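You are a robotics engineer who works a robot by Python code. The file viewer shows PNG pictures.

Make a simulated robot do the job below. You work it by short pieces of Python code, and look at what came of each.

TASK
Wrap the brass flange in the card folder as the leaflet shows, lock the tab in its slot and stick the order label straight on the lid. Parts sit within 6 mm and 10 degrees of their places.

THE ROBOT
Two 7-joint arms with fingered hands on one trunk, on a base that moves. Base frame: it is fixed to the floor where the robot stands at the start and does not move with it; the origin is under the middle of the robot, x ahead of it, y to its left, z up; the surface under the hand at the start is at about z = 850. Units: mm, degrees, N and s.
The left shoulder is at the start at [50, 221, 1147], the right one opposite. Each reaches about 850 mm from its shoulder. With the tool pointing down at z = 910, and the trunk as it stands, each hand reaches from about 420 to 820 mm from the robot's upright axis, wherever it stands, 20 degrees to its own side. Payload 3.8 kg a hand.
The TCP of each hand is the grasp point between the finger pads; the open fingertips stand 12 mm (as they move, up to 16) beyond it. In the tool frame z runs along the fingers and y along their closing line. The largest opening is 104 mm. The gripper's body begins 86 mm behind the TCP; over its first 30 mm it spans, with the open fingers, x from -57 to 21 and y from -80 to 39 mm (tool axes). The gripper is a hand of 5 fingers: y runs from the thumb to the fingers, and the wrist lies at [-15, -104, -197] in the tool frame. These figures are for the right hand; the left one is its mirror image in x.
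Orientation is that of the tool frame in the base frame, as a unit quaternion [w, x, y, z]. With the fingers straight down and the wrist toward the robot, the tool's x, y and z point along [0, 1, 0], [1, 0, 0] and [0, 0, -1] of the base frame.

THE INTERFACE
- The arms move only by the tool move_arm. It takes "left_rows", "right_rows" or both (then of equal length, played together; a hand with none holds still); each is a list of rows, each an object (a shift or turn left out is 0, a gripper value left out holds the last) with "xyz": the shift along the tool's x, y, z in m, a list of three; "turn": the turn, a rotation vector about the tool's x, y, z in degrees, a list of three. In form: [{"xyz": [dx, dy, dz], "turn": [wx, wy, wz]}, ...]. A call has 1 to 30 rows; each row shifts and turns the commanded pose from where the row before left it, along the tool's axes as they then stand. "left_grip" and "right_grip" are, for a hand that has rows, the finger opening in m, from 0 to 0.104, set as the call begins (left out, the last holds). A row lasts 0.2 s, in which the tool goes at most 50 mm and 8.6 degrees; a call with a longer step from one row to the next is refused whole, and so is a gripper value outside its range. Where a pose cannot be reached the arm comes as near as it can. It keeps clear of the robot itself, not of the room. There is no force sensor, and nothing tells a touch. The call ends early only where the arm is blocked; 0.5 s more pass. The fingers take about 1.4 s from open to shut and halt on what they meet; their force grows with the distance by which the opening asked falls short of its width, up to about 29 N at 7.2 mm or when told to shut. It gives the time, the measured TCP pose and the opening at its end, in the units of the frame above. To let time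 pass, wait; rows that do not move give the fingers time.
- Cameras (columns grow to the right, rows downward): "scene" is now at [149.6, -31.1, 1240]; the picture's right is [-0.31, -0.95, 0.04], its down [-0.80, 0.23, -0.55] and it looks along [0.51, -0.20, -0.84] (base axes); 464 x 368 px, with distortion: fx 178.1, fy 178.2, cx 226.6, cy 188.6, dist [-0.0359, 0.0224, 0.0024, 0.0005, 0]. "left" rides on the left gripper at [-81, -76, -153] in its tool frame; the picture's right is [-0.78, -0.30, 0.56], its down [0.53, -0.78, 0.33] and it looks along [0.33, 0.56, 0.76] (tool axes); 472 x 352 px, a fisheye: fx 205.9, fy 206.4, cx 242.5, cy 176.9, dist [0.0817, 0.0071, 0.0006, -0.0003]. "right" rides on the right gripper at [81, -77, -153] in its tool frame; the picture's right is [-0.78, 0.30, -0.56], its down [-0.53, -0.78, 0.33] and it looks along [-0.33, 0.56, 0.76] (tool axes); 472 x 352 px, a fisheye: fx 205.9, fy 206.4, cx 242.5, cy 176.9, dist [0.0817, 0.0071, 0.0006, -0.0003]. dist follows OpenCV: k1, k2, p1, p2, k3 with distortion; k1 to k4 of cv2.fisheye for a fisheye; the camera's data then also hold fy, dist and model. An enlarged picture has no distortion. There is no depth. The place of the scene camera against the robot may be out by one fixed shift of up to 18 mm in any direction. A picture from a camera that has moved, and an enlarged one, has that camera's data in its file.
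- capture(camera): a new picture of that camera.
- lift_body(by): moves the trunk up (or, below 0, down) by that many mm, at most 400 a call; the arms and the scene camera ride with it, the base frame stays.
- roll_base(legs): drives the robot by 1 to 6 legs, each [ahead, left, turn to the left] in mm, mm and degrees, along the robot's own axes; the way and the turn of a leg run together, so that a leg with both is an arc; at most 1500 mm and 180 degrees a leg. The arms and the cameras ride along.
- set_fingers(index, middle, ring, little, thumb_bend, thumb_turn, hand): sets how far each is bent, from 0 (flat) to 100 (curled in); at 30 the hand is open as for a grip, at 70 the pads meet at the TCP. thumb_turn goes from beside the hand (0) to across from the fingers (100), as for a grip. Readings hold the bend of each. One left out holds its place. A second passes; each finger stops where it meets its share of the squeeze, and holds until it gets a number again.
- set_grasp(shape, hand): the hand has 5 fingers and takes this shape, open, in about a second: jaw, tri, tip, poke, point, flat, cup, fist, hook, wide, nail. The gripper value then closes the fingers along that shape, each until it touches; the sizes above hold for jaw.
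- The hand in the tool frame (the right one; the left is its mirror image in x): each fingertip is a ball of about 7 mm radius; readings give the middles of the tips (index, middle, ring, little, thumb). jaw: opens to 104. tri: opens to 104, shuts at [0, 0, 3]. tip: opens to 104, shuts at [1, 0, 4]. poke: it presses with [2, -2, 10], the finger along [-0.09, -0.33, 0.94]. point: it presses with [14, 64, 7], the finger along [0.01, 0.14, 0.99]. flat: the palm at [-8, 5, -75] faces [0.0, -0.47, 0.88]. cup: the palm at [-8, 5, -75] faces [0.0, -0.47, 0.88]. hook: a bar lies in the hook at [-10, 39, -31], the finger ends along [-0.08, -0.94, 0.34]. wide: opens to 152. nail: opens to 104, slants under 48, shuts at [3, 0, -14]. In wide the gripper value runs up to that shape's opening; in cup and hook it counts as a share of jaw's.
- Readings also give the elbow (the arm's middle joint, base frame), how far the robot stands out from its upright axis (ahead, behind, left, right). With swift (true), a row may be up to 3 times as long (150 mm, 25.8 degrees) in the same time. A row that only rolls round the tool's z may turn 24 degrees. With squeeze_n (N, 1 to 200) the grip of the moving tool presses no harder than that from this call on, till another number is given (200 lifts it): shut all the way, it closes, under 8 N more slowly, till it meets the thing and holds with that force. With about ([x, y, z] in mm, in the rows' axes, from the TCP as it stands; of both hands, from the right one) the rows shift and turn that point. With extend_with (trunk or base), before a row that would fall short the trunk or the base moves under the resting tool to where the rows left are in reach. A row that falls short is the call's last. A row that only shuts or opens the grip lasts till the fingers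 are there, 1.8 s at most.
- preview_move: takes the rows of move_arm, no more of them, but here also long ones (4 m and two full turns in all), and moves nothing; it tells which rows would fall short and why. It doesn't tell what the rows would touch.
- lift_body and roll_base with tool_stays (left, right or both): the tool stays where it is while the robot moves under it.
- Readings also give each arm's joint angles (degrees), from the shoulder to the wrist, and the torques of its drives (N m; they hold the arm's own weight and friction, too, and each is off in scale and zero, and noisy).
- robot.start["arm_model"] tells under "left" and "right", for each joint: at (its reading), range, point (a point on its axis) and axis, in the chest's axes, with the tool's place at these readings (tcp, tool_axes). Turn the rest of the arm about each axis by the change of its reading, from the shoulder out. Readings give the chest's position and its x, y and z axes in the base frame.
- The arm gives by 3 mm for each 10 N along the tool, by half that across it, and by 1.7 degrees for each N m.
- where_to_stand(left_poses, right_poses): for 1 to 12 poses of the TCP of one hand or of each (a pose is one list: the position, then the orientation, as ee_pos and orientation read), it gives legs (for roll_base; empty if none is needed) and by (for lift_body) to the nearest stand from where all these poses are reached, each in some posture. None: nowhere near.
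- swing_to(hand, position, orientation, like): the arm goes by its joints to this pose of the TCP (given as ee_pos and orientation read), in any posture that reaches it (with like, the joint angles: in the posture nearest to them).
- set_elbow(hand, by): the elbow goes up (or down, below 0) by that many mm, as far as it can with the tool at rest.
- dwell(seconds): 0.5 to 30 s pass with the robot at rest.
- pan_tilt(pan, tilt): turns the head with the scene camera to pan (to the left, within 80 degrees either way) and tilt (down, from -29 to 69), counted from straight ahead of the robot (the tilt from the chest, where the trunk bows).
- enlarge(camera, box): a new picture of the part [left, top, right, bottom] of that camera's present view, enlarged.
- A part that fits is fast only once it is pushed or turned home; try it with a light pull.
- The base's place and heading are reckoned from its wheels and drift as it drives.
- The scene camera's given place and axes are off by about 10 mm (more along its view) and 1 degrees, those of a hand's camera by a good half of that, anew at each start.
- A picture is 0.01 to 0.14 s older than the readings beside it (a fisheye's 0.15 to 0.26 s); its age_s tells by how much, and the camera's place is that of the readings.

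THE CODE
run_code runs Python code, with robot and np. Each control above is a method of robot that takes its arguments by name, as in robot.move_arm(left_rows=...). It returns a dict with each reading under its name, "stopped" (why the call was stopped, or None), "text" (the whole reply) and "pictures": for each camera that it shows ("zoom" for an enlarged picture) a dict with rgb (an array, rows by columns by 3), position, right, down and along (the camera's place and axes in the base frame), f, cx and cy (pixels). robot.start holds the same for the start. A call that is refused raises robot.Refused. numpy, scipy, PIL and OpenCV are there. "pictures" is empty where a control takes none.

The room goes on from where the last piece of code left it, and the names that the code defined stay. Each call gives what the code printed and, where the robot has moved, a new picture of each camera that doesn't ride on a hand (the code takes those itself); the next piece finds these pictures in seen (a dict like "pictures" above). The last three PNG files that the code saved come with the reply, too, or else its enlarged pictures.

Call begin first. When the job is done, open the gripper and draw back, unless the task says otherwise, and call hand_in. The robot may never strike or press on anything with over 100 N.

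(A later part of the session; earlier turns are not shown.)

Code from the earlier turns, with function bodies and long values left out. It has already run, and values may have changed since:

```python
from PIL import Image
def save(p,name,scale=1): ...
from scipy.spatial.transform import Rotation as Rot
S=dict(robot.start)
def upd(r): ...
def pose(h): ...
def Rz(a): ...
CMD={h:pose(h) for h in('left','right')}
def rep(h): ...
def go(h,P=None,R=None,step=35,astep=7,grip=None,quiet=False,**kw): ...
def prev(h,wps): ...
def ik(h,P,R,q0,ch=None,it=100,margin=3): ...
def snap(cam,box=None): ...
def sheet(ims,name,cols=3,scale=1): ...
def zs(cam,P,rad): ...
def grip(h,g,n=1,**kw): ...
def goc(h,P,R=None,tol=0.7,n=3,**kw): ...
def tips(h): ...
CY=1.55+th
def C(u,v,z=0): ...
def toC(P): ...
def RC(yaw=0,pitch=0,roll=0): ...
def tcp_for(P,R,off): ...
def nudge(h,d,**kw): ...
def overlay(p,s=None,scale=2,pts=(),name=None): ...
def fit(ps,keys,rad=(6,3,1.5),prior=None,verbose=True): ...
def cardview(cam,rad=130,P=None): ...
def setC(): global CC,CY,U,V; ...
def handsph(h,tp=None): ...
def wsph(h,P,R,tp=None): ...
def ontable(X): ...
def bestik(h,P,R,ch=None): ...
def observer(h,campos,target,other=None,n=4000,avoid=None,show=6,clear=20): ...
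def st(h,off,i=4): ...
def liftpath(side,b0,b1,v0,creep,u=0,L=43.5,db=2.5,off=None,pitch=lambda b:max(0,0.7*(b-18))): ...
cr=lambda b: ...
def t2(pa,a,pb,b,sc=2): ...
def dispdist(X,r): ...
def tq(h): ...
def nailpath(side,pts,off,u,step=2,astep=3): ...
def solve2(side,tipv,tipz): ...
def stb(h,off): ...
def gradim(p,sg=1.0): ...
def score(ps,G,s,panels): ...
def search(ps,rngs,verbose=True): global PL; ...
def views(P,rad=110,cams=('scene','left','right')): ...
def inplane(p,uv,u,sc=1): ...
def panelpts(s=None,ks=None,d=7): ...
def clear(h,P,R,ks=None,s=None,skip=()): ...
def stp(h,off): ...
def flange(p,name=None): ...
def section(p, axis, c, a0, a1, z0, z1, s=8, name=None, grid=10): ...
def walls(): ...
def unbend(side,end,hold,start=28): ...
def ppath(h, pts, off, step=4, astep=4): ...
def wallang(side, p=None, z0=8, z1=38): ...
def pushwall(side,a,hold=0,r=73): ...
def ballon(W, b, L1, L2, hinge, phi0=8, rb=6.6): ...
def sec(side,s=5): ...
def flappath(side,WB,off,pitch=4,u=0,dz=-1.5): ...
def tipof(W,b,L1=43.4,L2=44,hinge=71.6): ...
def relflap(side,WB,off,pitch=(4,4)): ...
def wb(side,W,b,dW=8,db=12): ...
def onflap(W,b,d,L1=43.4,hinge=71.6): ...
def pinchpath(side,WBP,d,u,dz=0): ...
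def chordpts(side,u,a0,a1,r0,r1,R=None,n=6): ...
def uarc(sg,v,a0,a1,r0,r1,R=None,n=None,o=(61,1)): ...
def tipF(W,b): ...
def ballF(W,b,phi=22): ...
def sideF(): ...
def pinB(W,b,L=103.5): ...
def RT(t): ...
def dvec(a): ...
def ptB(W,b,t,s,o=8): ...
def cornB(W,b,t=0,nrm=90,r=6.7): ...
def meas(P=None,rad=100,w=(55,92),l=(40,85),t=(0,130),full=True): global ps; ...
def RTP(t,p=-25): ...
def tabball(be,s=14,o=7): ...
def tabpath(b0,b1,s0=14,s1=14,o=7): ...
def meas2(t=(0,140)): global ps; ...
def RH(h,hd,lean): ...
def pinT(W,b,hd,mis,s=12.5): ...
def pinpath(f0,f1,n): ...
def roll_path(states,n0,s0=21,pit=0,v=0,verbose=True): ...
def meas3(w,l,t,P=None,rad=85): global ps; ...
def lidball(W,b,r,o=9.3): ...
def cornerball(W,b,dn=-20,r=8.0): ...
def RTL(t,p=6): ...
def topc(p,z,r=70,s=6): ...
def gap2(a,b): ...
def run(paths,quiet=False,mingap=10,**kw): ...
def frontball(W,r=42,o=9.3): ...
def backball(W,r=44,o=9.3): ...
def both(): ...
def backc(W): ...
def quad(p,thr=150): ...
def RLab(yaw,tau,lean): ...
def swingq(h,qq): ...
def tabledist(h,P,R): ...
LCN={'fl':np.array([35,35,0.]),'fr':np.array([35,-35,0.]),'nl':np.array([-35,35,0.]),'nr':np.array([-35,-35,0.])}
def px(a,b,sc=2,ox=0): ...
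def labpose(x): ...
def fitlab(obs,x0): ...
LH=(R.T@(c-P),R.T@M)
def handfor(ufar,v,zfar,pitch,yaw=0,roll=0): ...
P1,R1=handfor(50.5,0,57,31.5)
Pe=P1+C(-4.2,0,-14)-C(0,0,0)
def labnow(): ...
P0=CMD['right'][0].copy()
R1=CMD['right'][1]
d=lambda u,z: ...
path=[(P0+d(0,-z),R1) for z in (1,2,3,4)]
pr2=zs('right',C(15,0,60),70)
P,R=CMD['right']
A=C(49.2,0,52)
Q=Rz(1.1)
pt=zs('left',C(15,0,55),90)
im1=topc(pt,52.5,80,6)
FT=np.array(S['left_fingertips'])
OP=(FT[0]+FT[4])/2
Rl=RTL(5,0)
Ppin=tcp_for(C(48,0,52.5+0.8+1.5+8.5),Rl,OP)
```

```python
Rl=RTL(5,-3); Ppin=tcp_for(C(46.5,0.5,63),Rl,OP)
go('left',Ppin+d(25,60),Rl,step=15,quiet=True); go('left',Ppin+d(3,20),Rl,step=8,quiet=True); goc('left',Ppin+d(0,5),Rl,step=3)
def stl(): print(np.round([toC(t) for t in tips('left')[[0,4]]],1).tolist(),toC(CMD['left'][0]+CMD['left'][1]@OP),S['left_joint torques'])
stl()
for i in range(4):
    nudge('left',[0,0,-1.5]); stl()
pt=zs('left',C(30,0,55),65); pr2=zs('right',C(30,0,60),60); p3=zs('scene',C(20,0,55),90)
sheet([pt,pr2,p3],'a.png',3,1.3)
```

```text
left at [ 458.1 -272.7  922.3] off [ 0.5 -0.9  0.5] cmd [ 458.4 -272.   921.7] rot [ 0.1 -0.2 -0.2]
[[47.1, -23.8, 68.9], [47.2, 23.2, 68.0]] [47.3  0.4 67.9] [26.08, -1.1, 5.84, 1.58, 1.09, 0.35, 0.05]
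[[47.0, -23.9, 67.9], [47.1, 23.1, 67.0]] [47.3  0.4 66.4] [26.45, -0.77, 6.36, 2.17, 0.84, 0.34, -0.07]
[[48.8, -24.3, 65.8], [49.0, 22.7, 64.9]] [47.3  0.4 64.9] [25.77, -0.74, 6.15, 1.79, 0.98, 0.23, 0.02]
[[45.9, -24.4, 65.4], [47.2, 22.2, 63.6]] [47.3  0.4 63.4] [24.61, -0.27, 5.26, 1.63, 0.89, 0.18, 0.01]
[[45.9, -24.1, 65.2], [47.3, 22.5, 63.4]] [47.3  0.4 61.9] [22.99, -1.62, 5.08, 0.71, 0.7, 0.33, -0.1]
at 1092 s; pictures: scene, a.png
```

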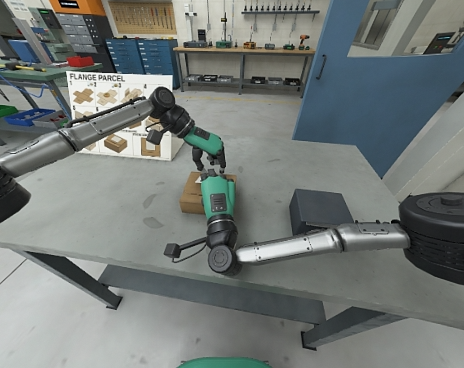

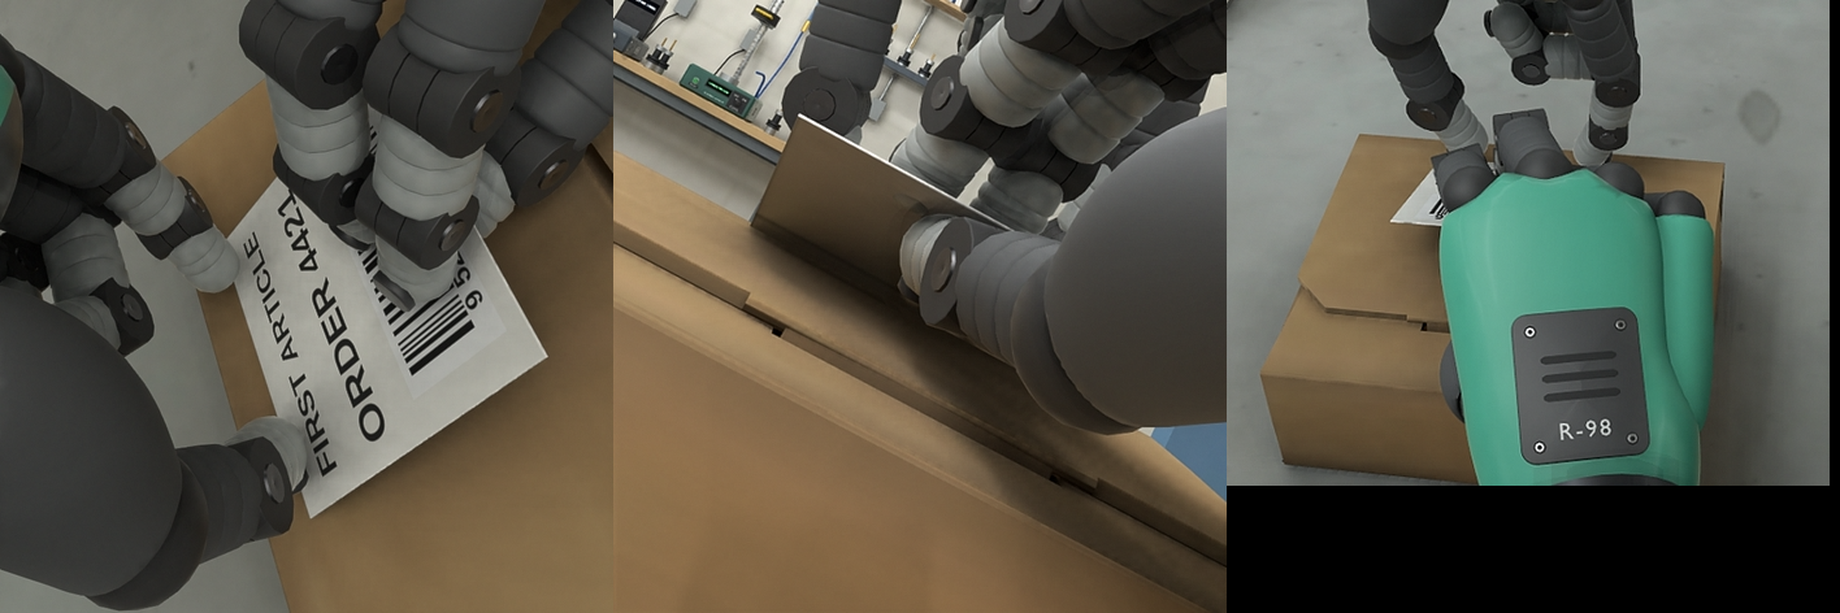

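```python
P,R=CMD['right']
run({'right':[(P+d(0,1.2),R),(P+d(0,2.5),R),(P+d(0,3),R),(P+d(0,3),R),(P+d(0,3),R)]},quiet=True,right_grip=0.008,squeeze_n=200)
print(S['right_finger_gap'],np.round([toC(t) for t in tips('right')[[0,1,4]]],1).tolist())
i1=zs('right',C(20,0,60),60)
nudge('right',[-14,0,0],step=2); i2=zs('right',C(20,0,60),60); stl()
nudge('right',[-22,0,2],step=2); upd(robot.dwell(seconds=0.5)); stl()
i3=zs('right',C(20,0,60),60); pt=zs('left',C(15,0,55),90)
sheet([i1,i2,i3],'a.png',3,1.2); Image.fromarray(topc(pt,52.5,80,6)).save('b.png')
```

```text
4.5 [[-3.7, 12.1, 84.4], [1.8, -5.6, 82.5], [-10.1, 0.8, 64.9]]
[[47.6, -23.6, 64.5], [47.6, 23.1, 63.7]] [47.3  0.4 61.9] [23.23, -0.75, 4.62, 2.2, 0.9, -0.07, 0.1]
[[47.4, -23.8, 63.1], [46.2, 22.5, 61.6]] [47.3  0.4 61.9] [26.06, -1.25, 5.74, 1.42, 0.82, 0.26, 0.06]
at 1099 s; pictures: scene, a.png, b.png
```

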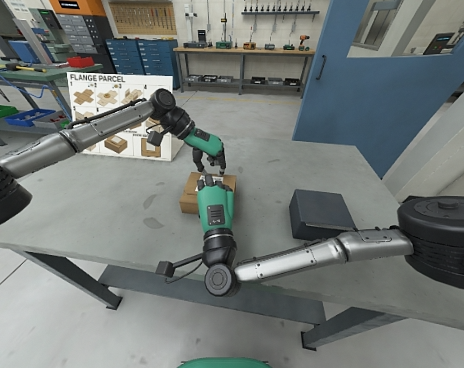

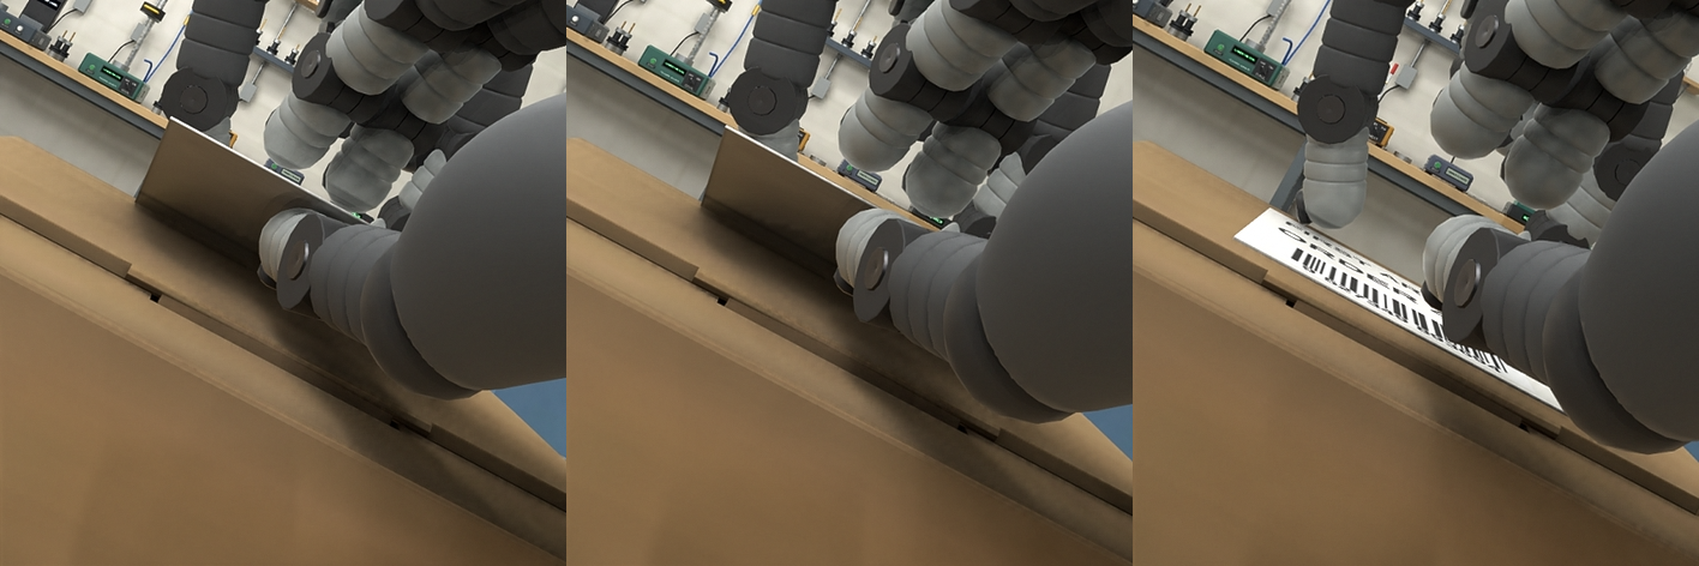

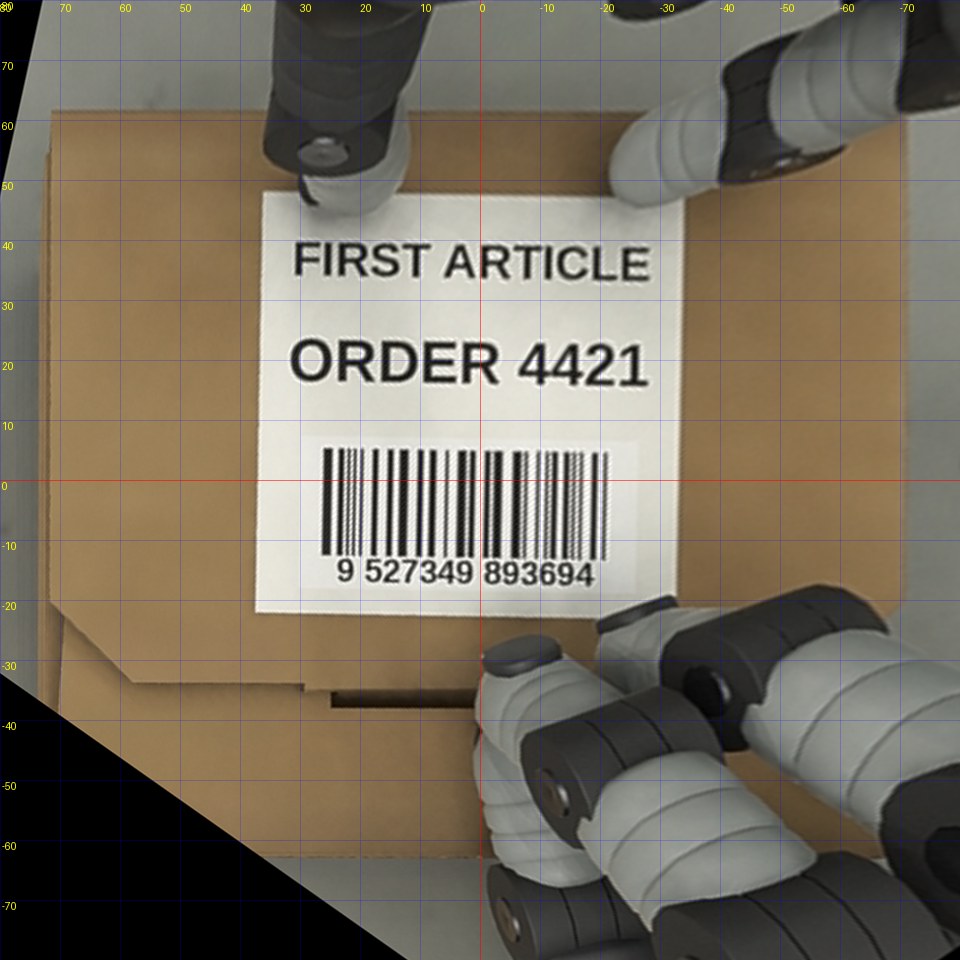

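```python
nudge('right',[-8,0,25],step=5); go('right',CMD['right'][0]+d(-12,55)+[0,-70,0],step=15,quiet=True); rep('right')
def press(u,v,over=6.0,hold=1.5):
    go('left',tcp_for(C(u,v,70),Rl,OP),Rl,step=8,quiet=True); t0=S['left_joint torques'][0]
    go('left',tcp_for(C(u,v,62-over),Rl,OP),Rl,step=2,quiet=True); upd(robot.dwell(seconds=hold)); print((u,v),'drop',round(t0-S['left_joint torques'][0],1),end=' '); stl()
    go('left',tcp_for(C(u,v,70),Rl,OP),Rl,step=3,quiet=True)
nudge('left',[0,0,8],step=2)
press(13,1.5)
pt=zs('left',C(15,0,55),90); Image.fromarray(topc(pt,52.5,80,6)).save('b.png')
```

```text
right pos [ 345.5 -327.4 1010.1] err [-3.5  1.2  0.5] [0.1 0.  0.2] gap 8.6 q [  84.8   39.6 -109.5  132.4  141.2   91.5  -74.4] t 1102.1
(13, 1.5) drop 6.6 [[15.2, -22.3, 61.5], [14.0, 24.0, 60.1]] [13.   1.5 56. ] [17.93, -1.34, 3.49, 1.61, 0.38, 0.02, 0.02]
at 1110 s; pictures: scene, b.png
```

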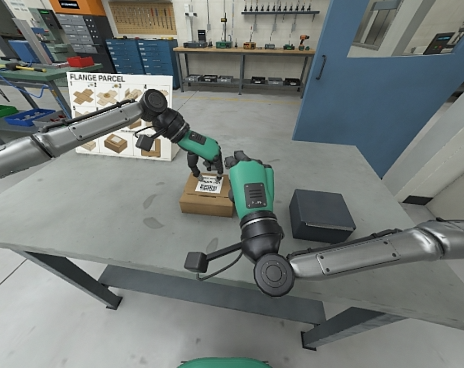

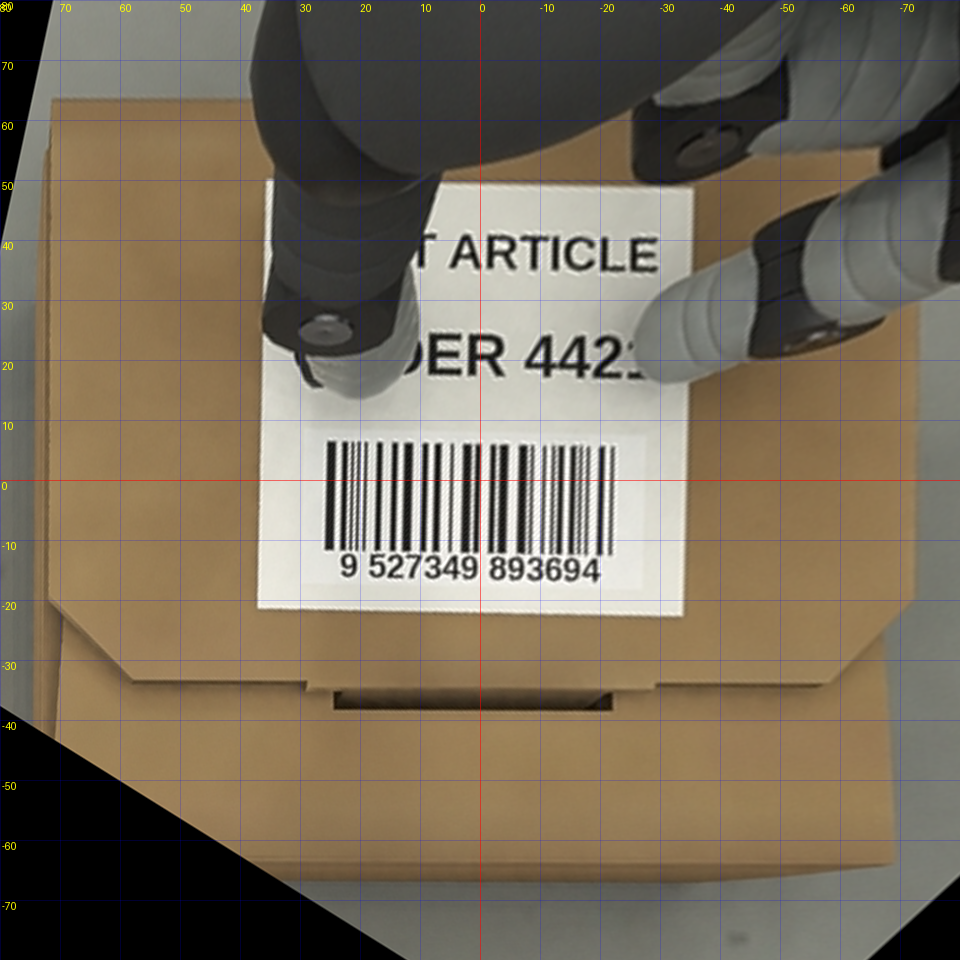

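```python
Pp=np.array([400,-470,1050.]); print(prev('right',[(Pp,CMD['right'][1])]).split('\n')[0],clear('right',Pp,CMD['right'][1]))
go('right',Pp,step=20)
press(39,1.5); press(-13,1.5)
nudge('left',[0,0,10],step=5); grip('left',6,n=5); FT=np.array(S['left_fingertips']); OP=(FT[0]+FT[4])/2; print(FT[[0,4]])
press(13,1.5,over=7,hold=2); press(39,1.5,over=6); press(-13,1.5,over=6)
nudge('left',[0,0,25],step=8)
pt=zs('left',C(15,0,55),90); Image.fromarray(topc(pt,52.5,80,6)).save('b.png')
```

```text
every row is in reach {'card': 170, 'i': 21, 'table': 143, 'disp': 78, 'other': 158}
right pos [ 398.6 -469.5 1051.3] err [-1.4  0.5  1.3] [ 0.1 -0.   0. ] gap 8.6 q [  95.7   71.  -110.2  135.5  141.1   63.5  -63.6] t 1111.8
(39, 1.5) drop 7.8 [[39.5, -22.6, 62.5], [38.0, 23.6, 60.9]] [39.   1.5 56. ] [18.74, -0.03, 3.52, 0.89, -0.26, 0.16, -0.21]
(-13, 1.5) drop 8.3 [[-14.1, -23.0, 62.7], [-14.8, 23.1, 61.4]] [-13.    1.5  56. ] [15.13, -0.63, 2.44, 1.39, -0.22, 0.23, -0.12]
[[ -0.8   9.7   4.9]
 [  0.7 -10.7   2.8]]
(13, 1.5) drop 8.1 [[10.9, -10.0, 61.9], [11.4, 11.1, 61.8]] [13.   1.5 55. ] [17.19, -0.9, 2.65, 0.31, -0.43, -0.12, -0.14]
(39, 1.5) drop 9.1 [[37.9, -8.6, 61.6], [39.4, 12.5, 62.3]] [39.   1.5 56. ] [17.85, -1.68, 3.28, 2.0, 0.49, 0.15, -0.03]
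(-13, 1.5) drop 7.4 [[-14.2, -6.9, 60.7], [-12.7, 14.1, 61.4]] [-13.    1.5  56. ] [16.77, -0.15, 3.33, 1.23, 0.14, 0.16, -0.1]
at 1147 s; pictures: scene, b.png
```

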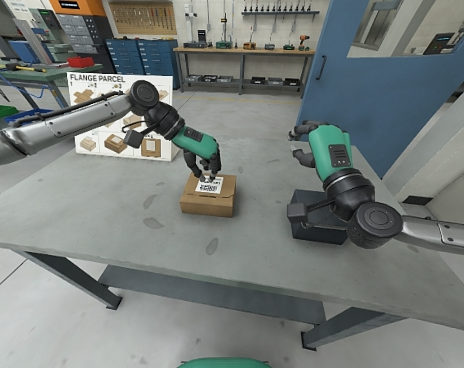

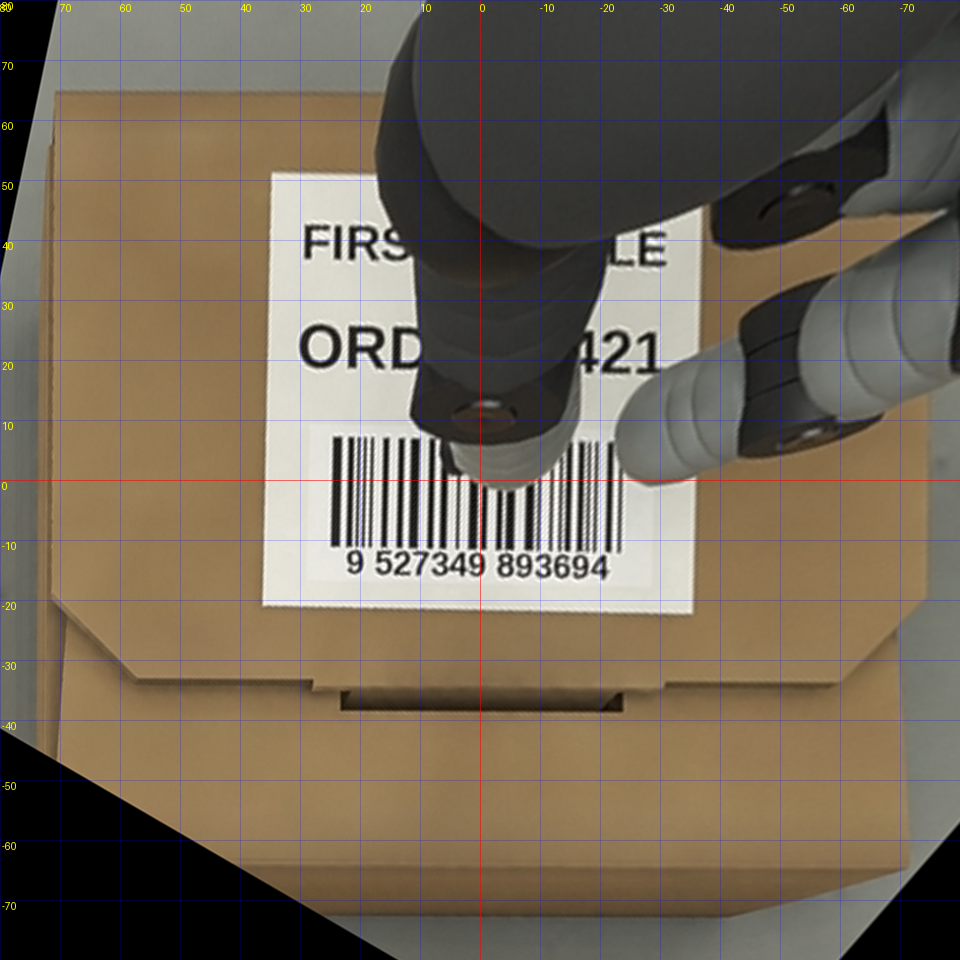

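```python
go('left',tcp_for(C(10,4,68),Rl,OP),Rl,step=8,quiet=True); t0=S['left_joint torques'][0]
go('left',tcp_for(C(10,4,60.5),Rl,OP),Rl,step=1.5,quiet=True); print(round(t0-S['left_joint torques'][0],1)); stl()
nudge('left',[4,-4,0],step=0.8); stl()
nudge('left',[0,0,12],step=3); go('left',C(95,0,150),RTL(5,-3),step=15); upd(robot.dwell(seconds=0.5))
pt=zs('left',C(5,0,55),90); im=topc(pt,53,80,6); Image.fromarray(im).save('b.png')
go('left',C(60,120,130),RTL(5,-20),quiet=True); go('left',C(30,150,75),RTL(5,-38),quiet=True); upd(robot.dwell(seconds=0.5))
p1=zs('left',C(0,40,35),95); p2=zs('left',C(-34,20,52),35); p3=zs('scene',C(-34,0,52),45)
sheet([p1,p2,p3],'a.png',3,1.3)
```

```text
3.0
[[7.3, -5.4, 61.1], [8.9, 15.6, 61.7]] [10.   4.  60.5] [22.84, -0.76, 6.24, 1.08, 0.73, 0.33, -0.09]
[[11.8, -8.7, 60.8], [13.4, 12.3, 61.4]] [14.  -0.  60.5] [23.63, -1.08, 5.92, 0.87, 0.58, 0.36, -0.06]
left pos [ 505.8 -275.8  998. ] err [-0.7  1.6 -2.5] [-0.3  0.3  0. ] gap 5.5 q [ 97.1   8.9 -73.3  30.9 113.2 -83.3 -77.1] t 1154.6
at 1158 s; pictures: scene, b.png, a.png
```

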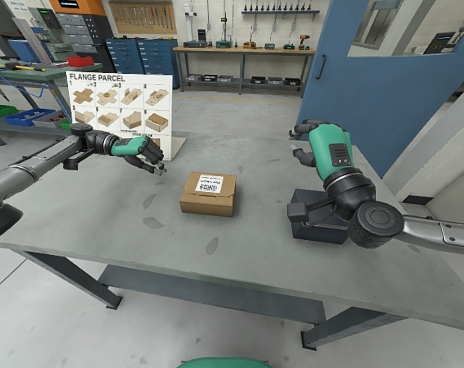

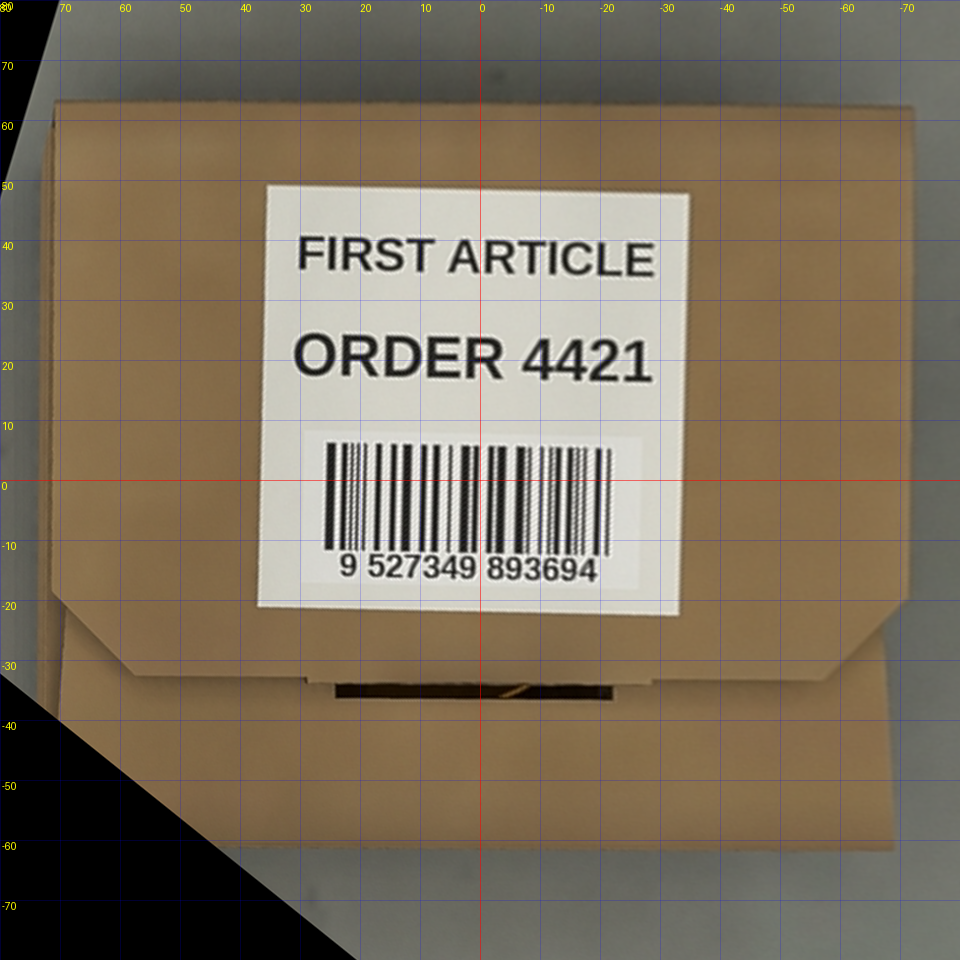

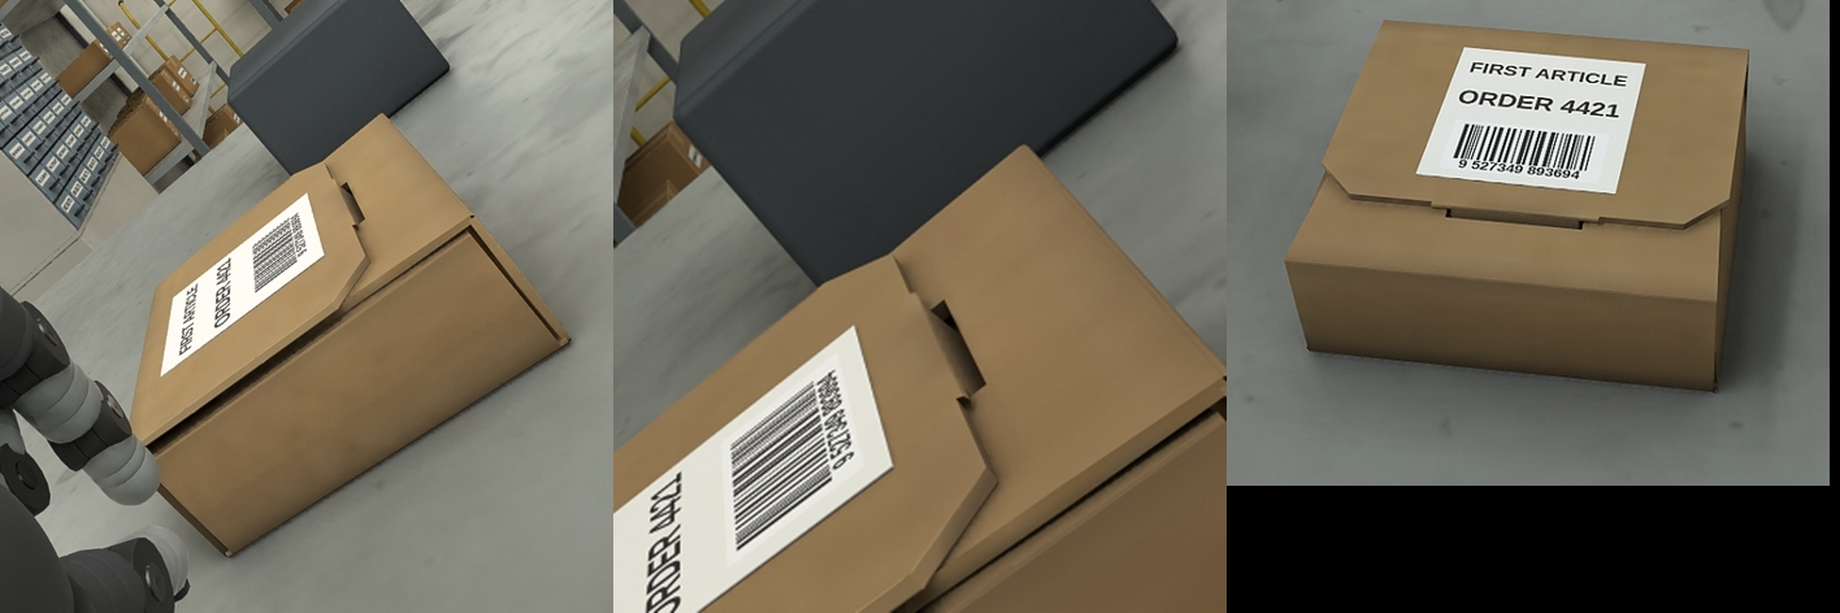

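```python
ref=zs('scene',C(-20,0,45),85)
go('left',C(10,190,190),RC(-70,-5),quiet=True); go('left',np.array([370,20,1070.]),RC(-50,-5))
go('right',np.array([380,-560,1090.]),step=20)
grip('left',104,n=6); grip('right',104,n=6,squeeze_n=200)
print(S['left_finger_gap'],S['right_finger_gap'],clear('left',*CMD['left']),clear('right',*CMD['right']))
upd(robot.dwell(seconds=30))
now=zs('scene',C(-20,0,45),85); w=snap('scene')
sheet([ref,now],'a.png',2,1.6); save(w,'b.png',2)
```

```text
left pos [ 367.2   22.2 1071.5] err [-2.8  2.2  1.5] [ 0.1 -0.4  0.1] gap 5.5 q [ 89.6  75.8 -62.7  92.4 115.2 -76.3 -39.3] t 1161.0
right pos [ 379.4 -559.3 1091.7] err [-0.6  0.7  1.7] [0.1 0.1 0. ] gap 8.6 q [  98.3   94.  -105.6  139.6  139.1   43.3  -58.7] t 1162.9
97.5 102.5 {'card': 229, 'i': 27, 'table': 203, 'disp': 483, 'other': 492} {'card': 255, 'i': 31, 'table': 176, 'disp': 101, 'other': 492}
at 1204 s; pictures: scene, a.png, b.png
```

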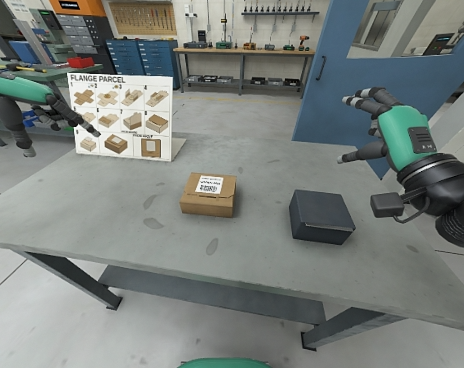

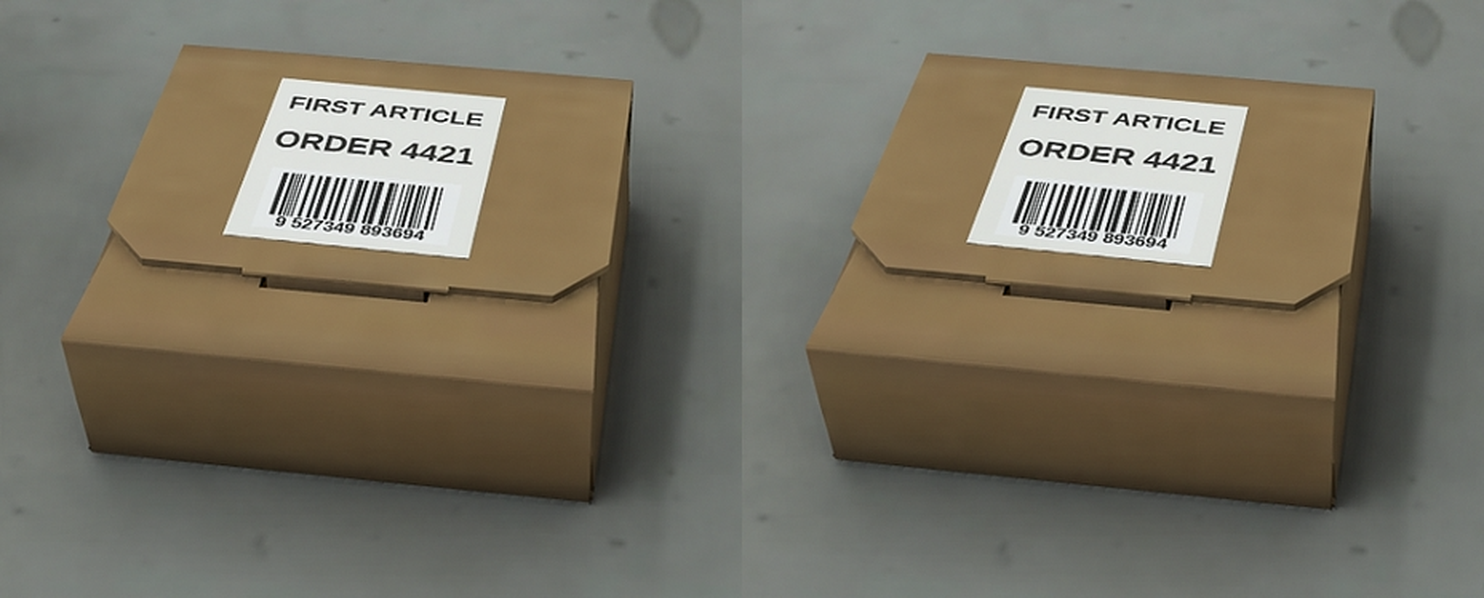

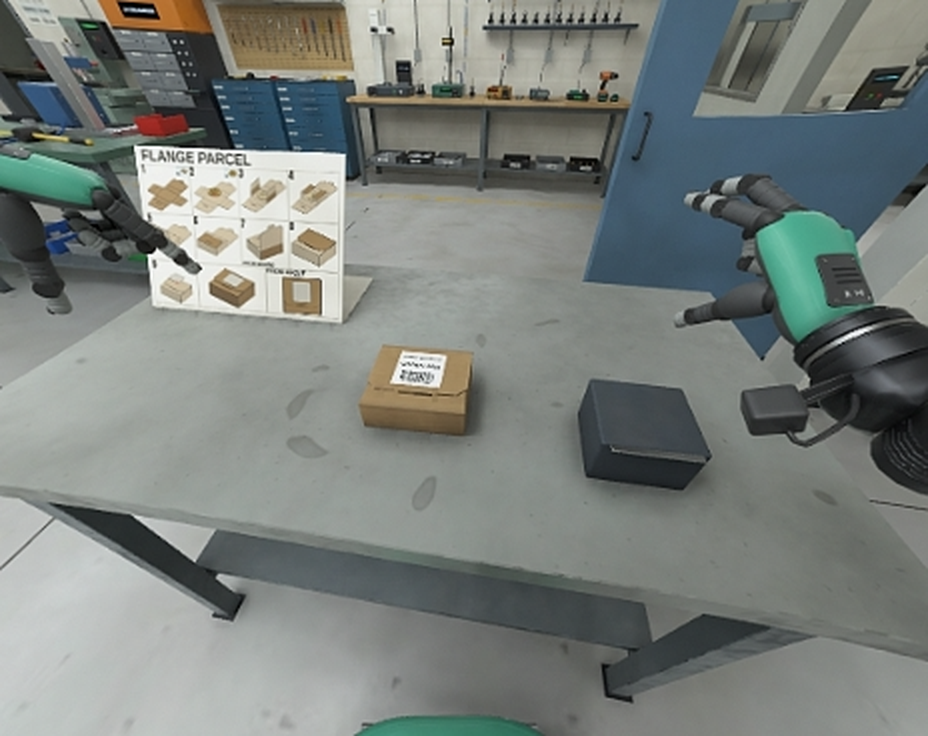

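Request:
hand_in()

```text
Handed in.
```

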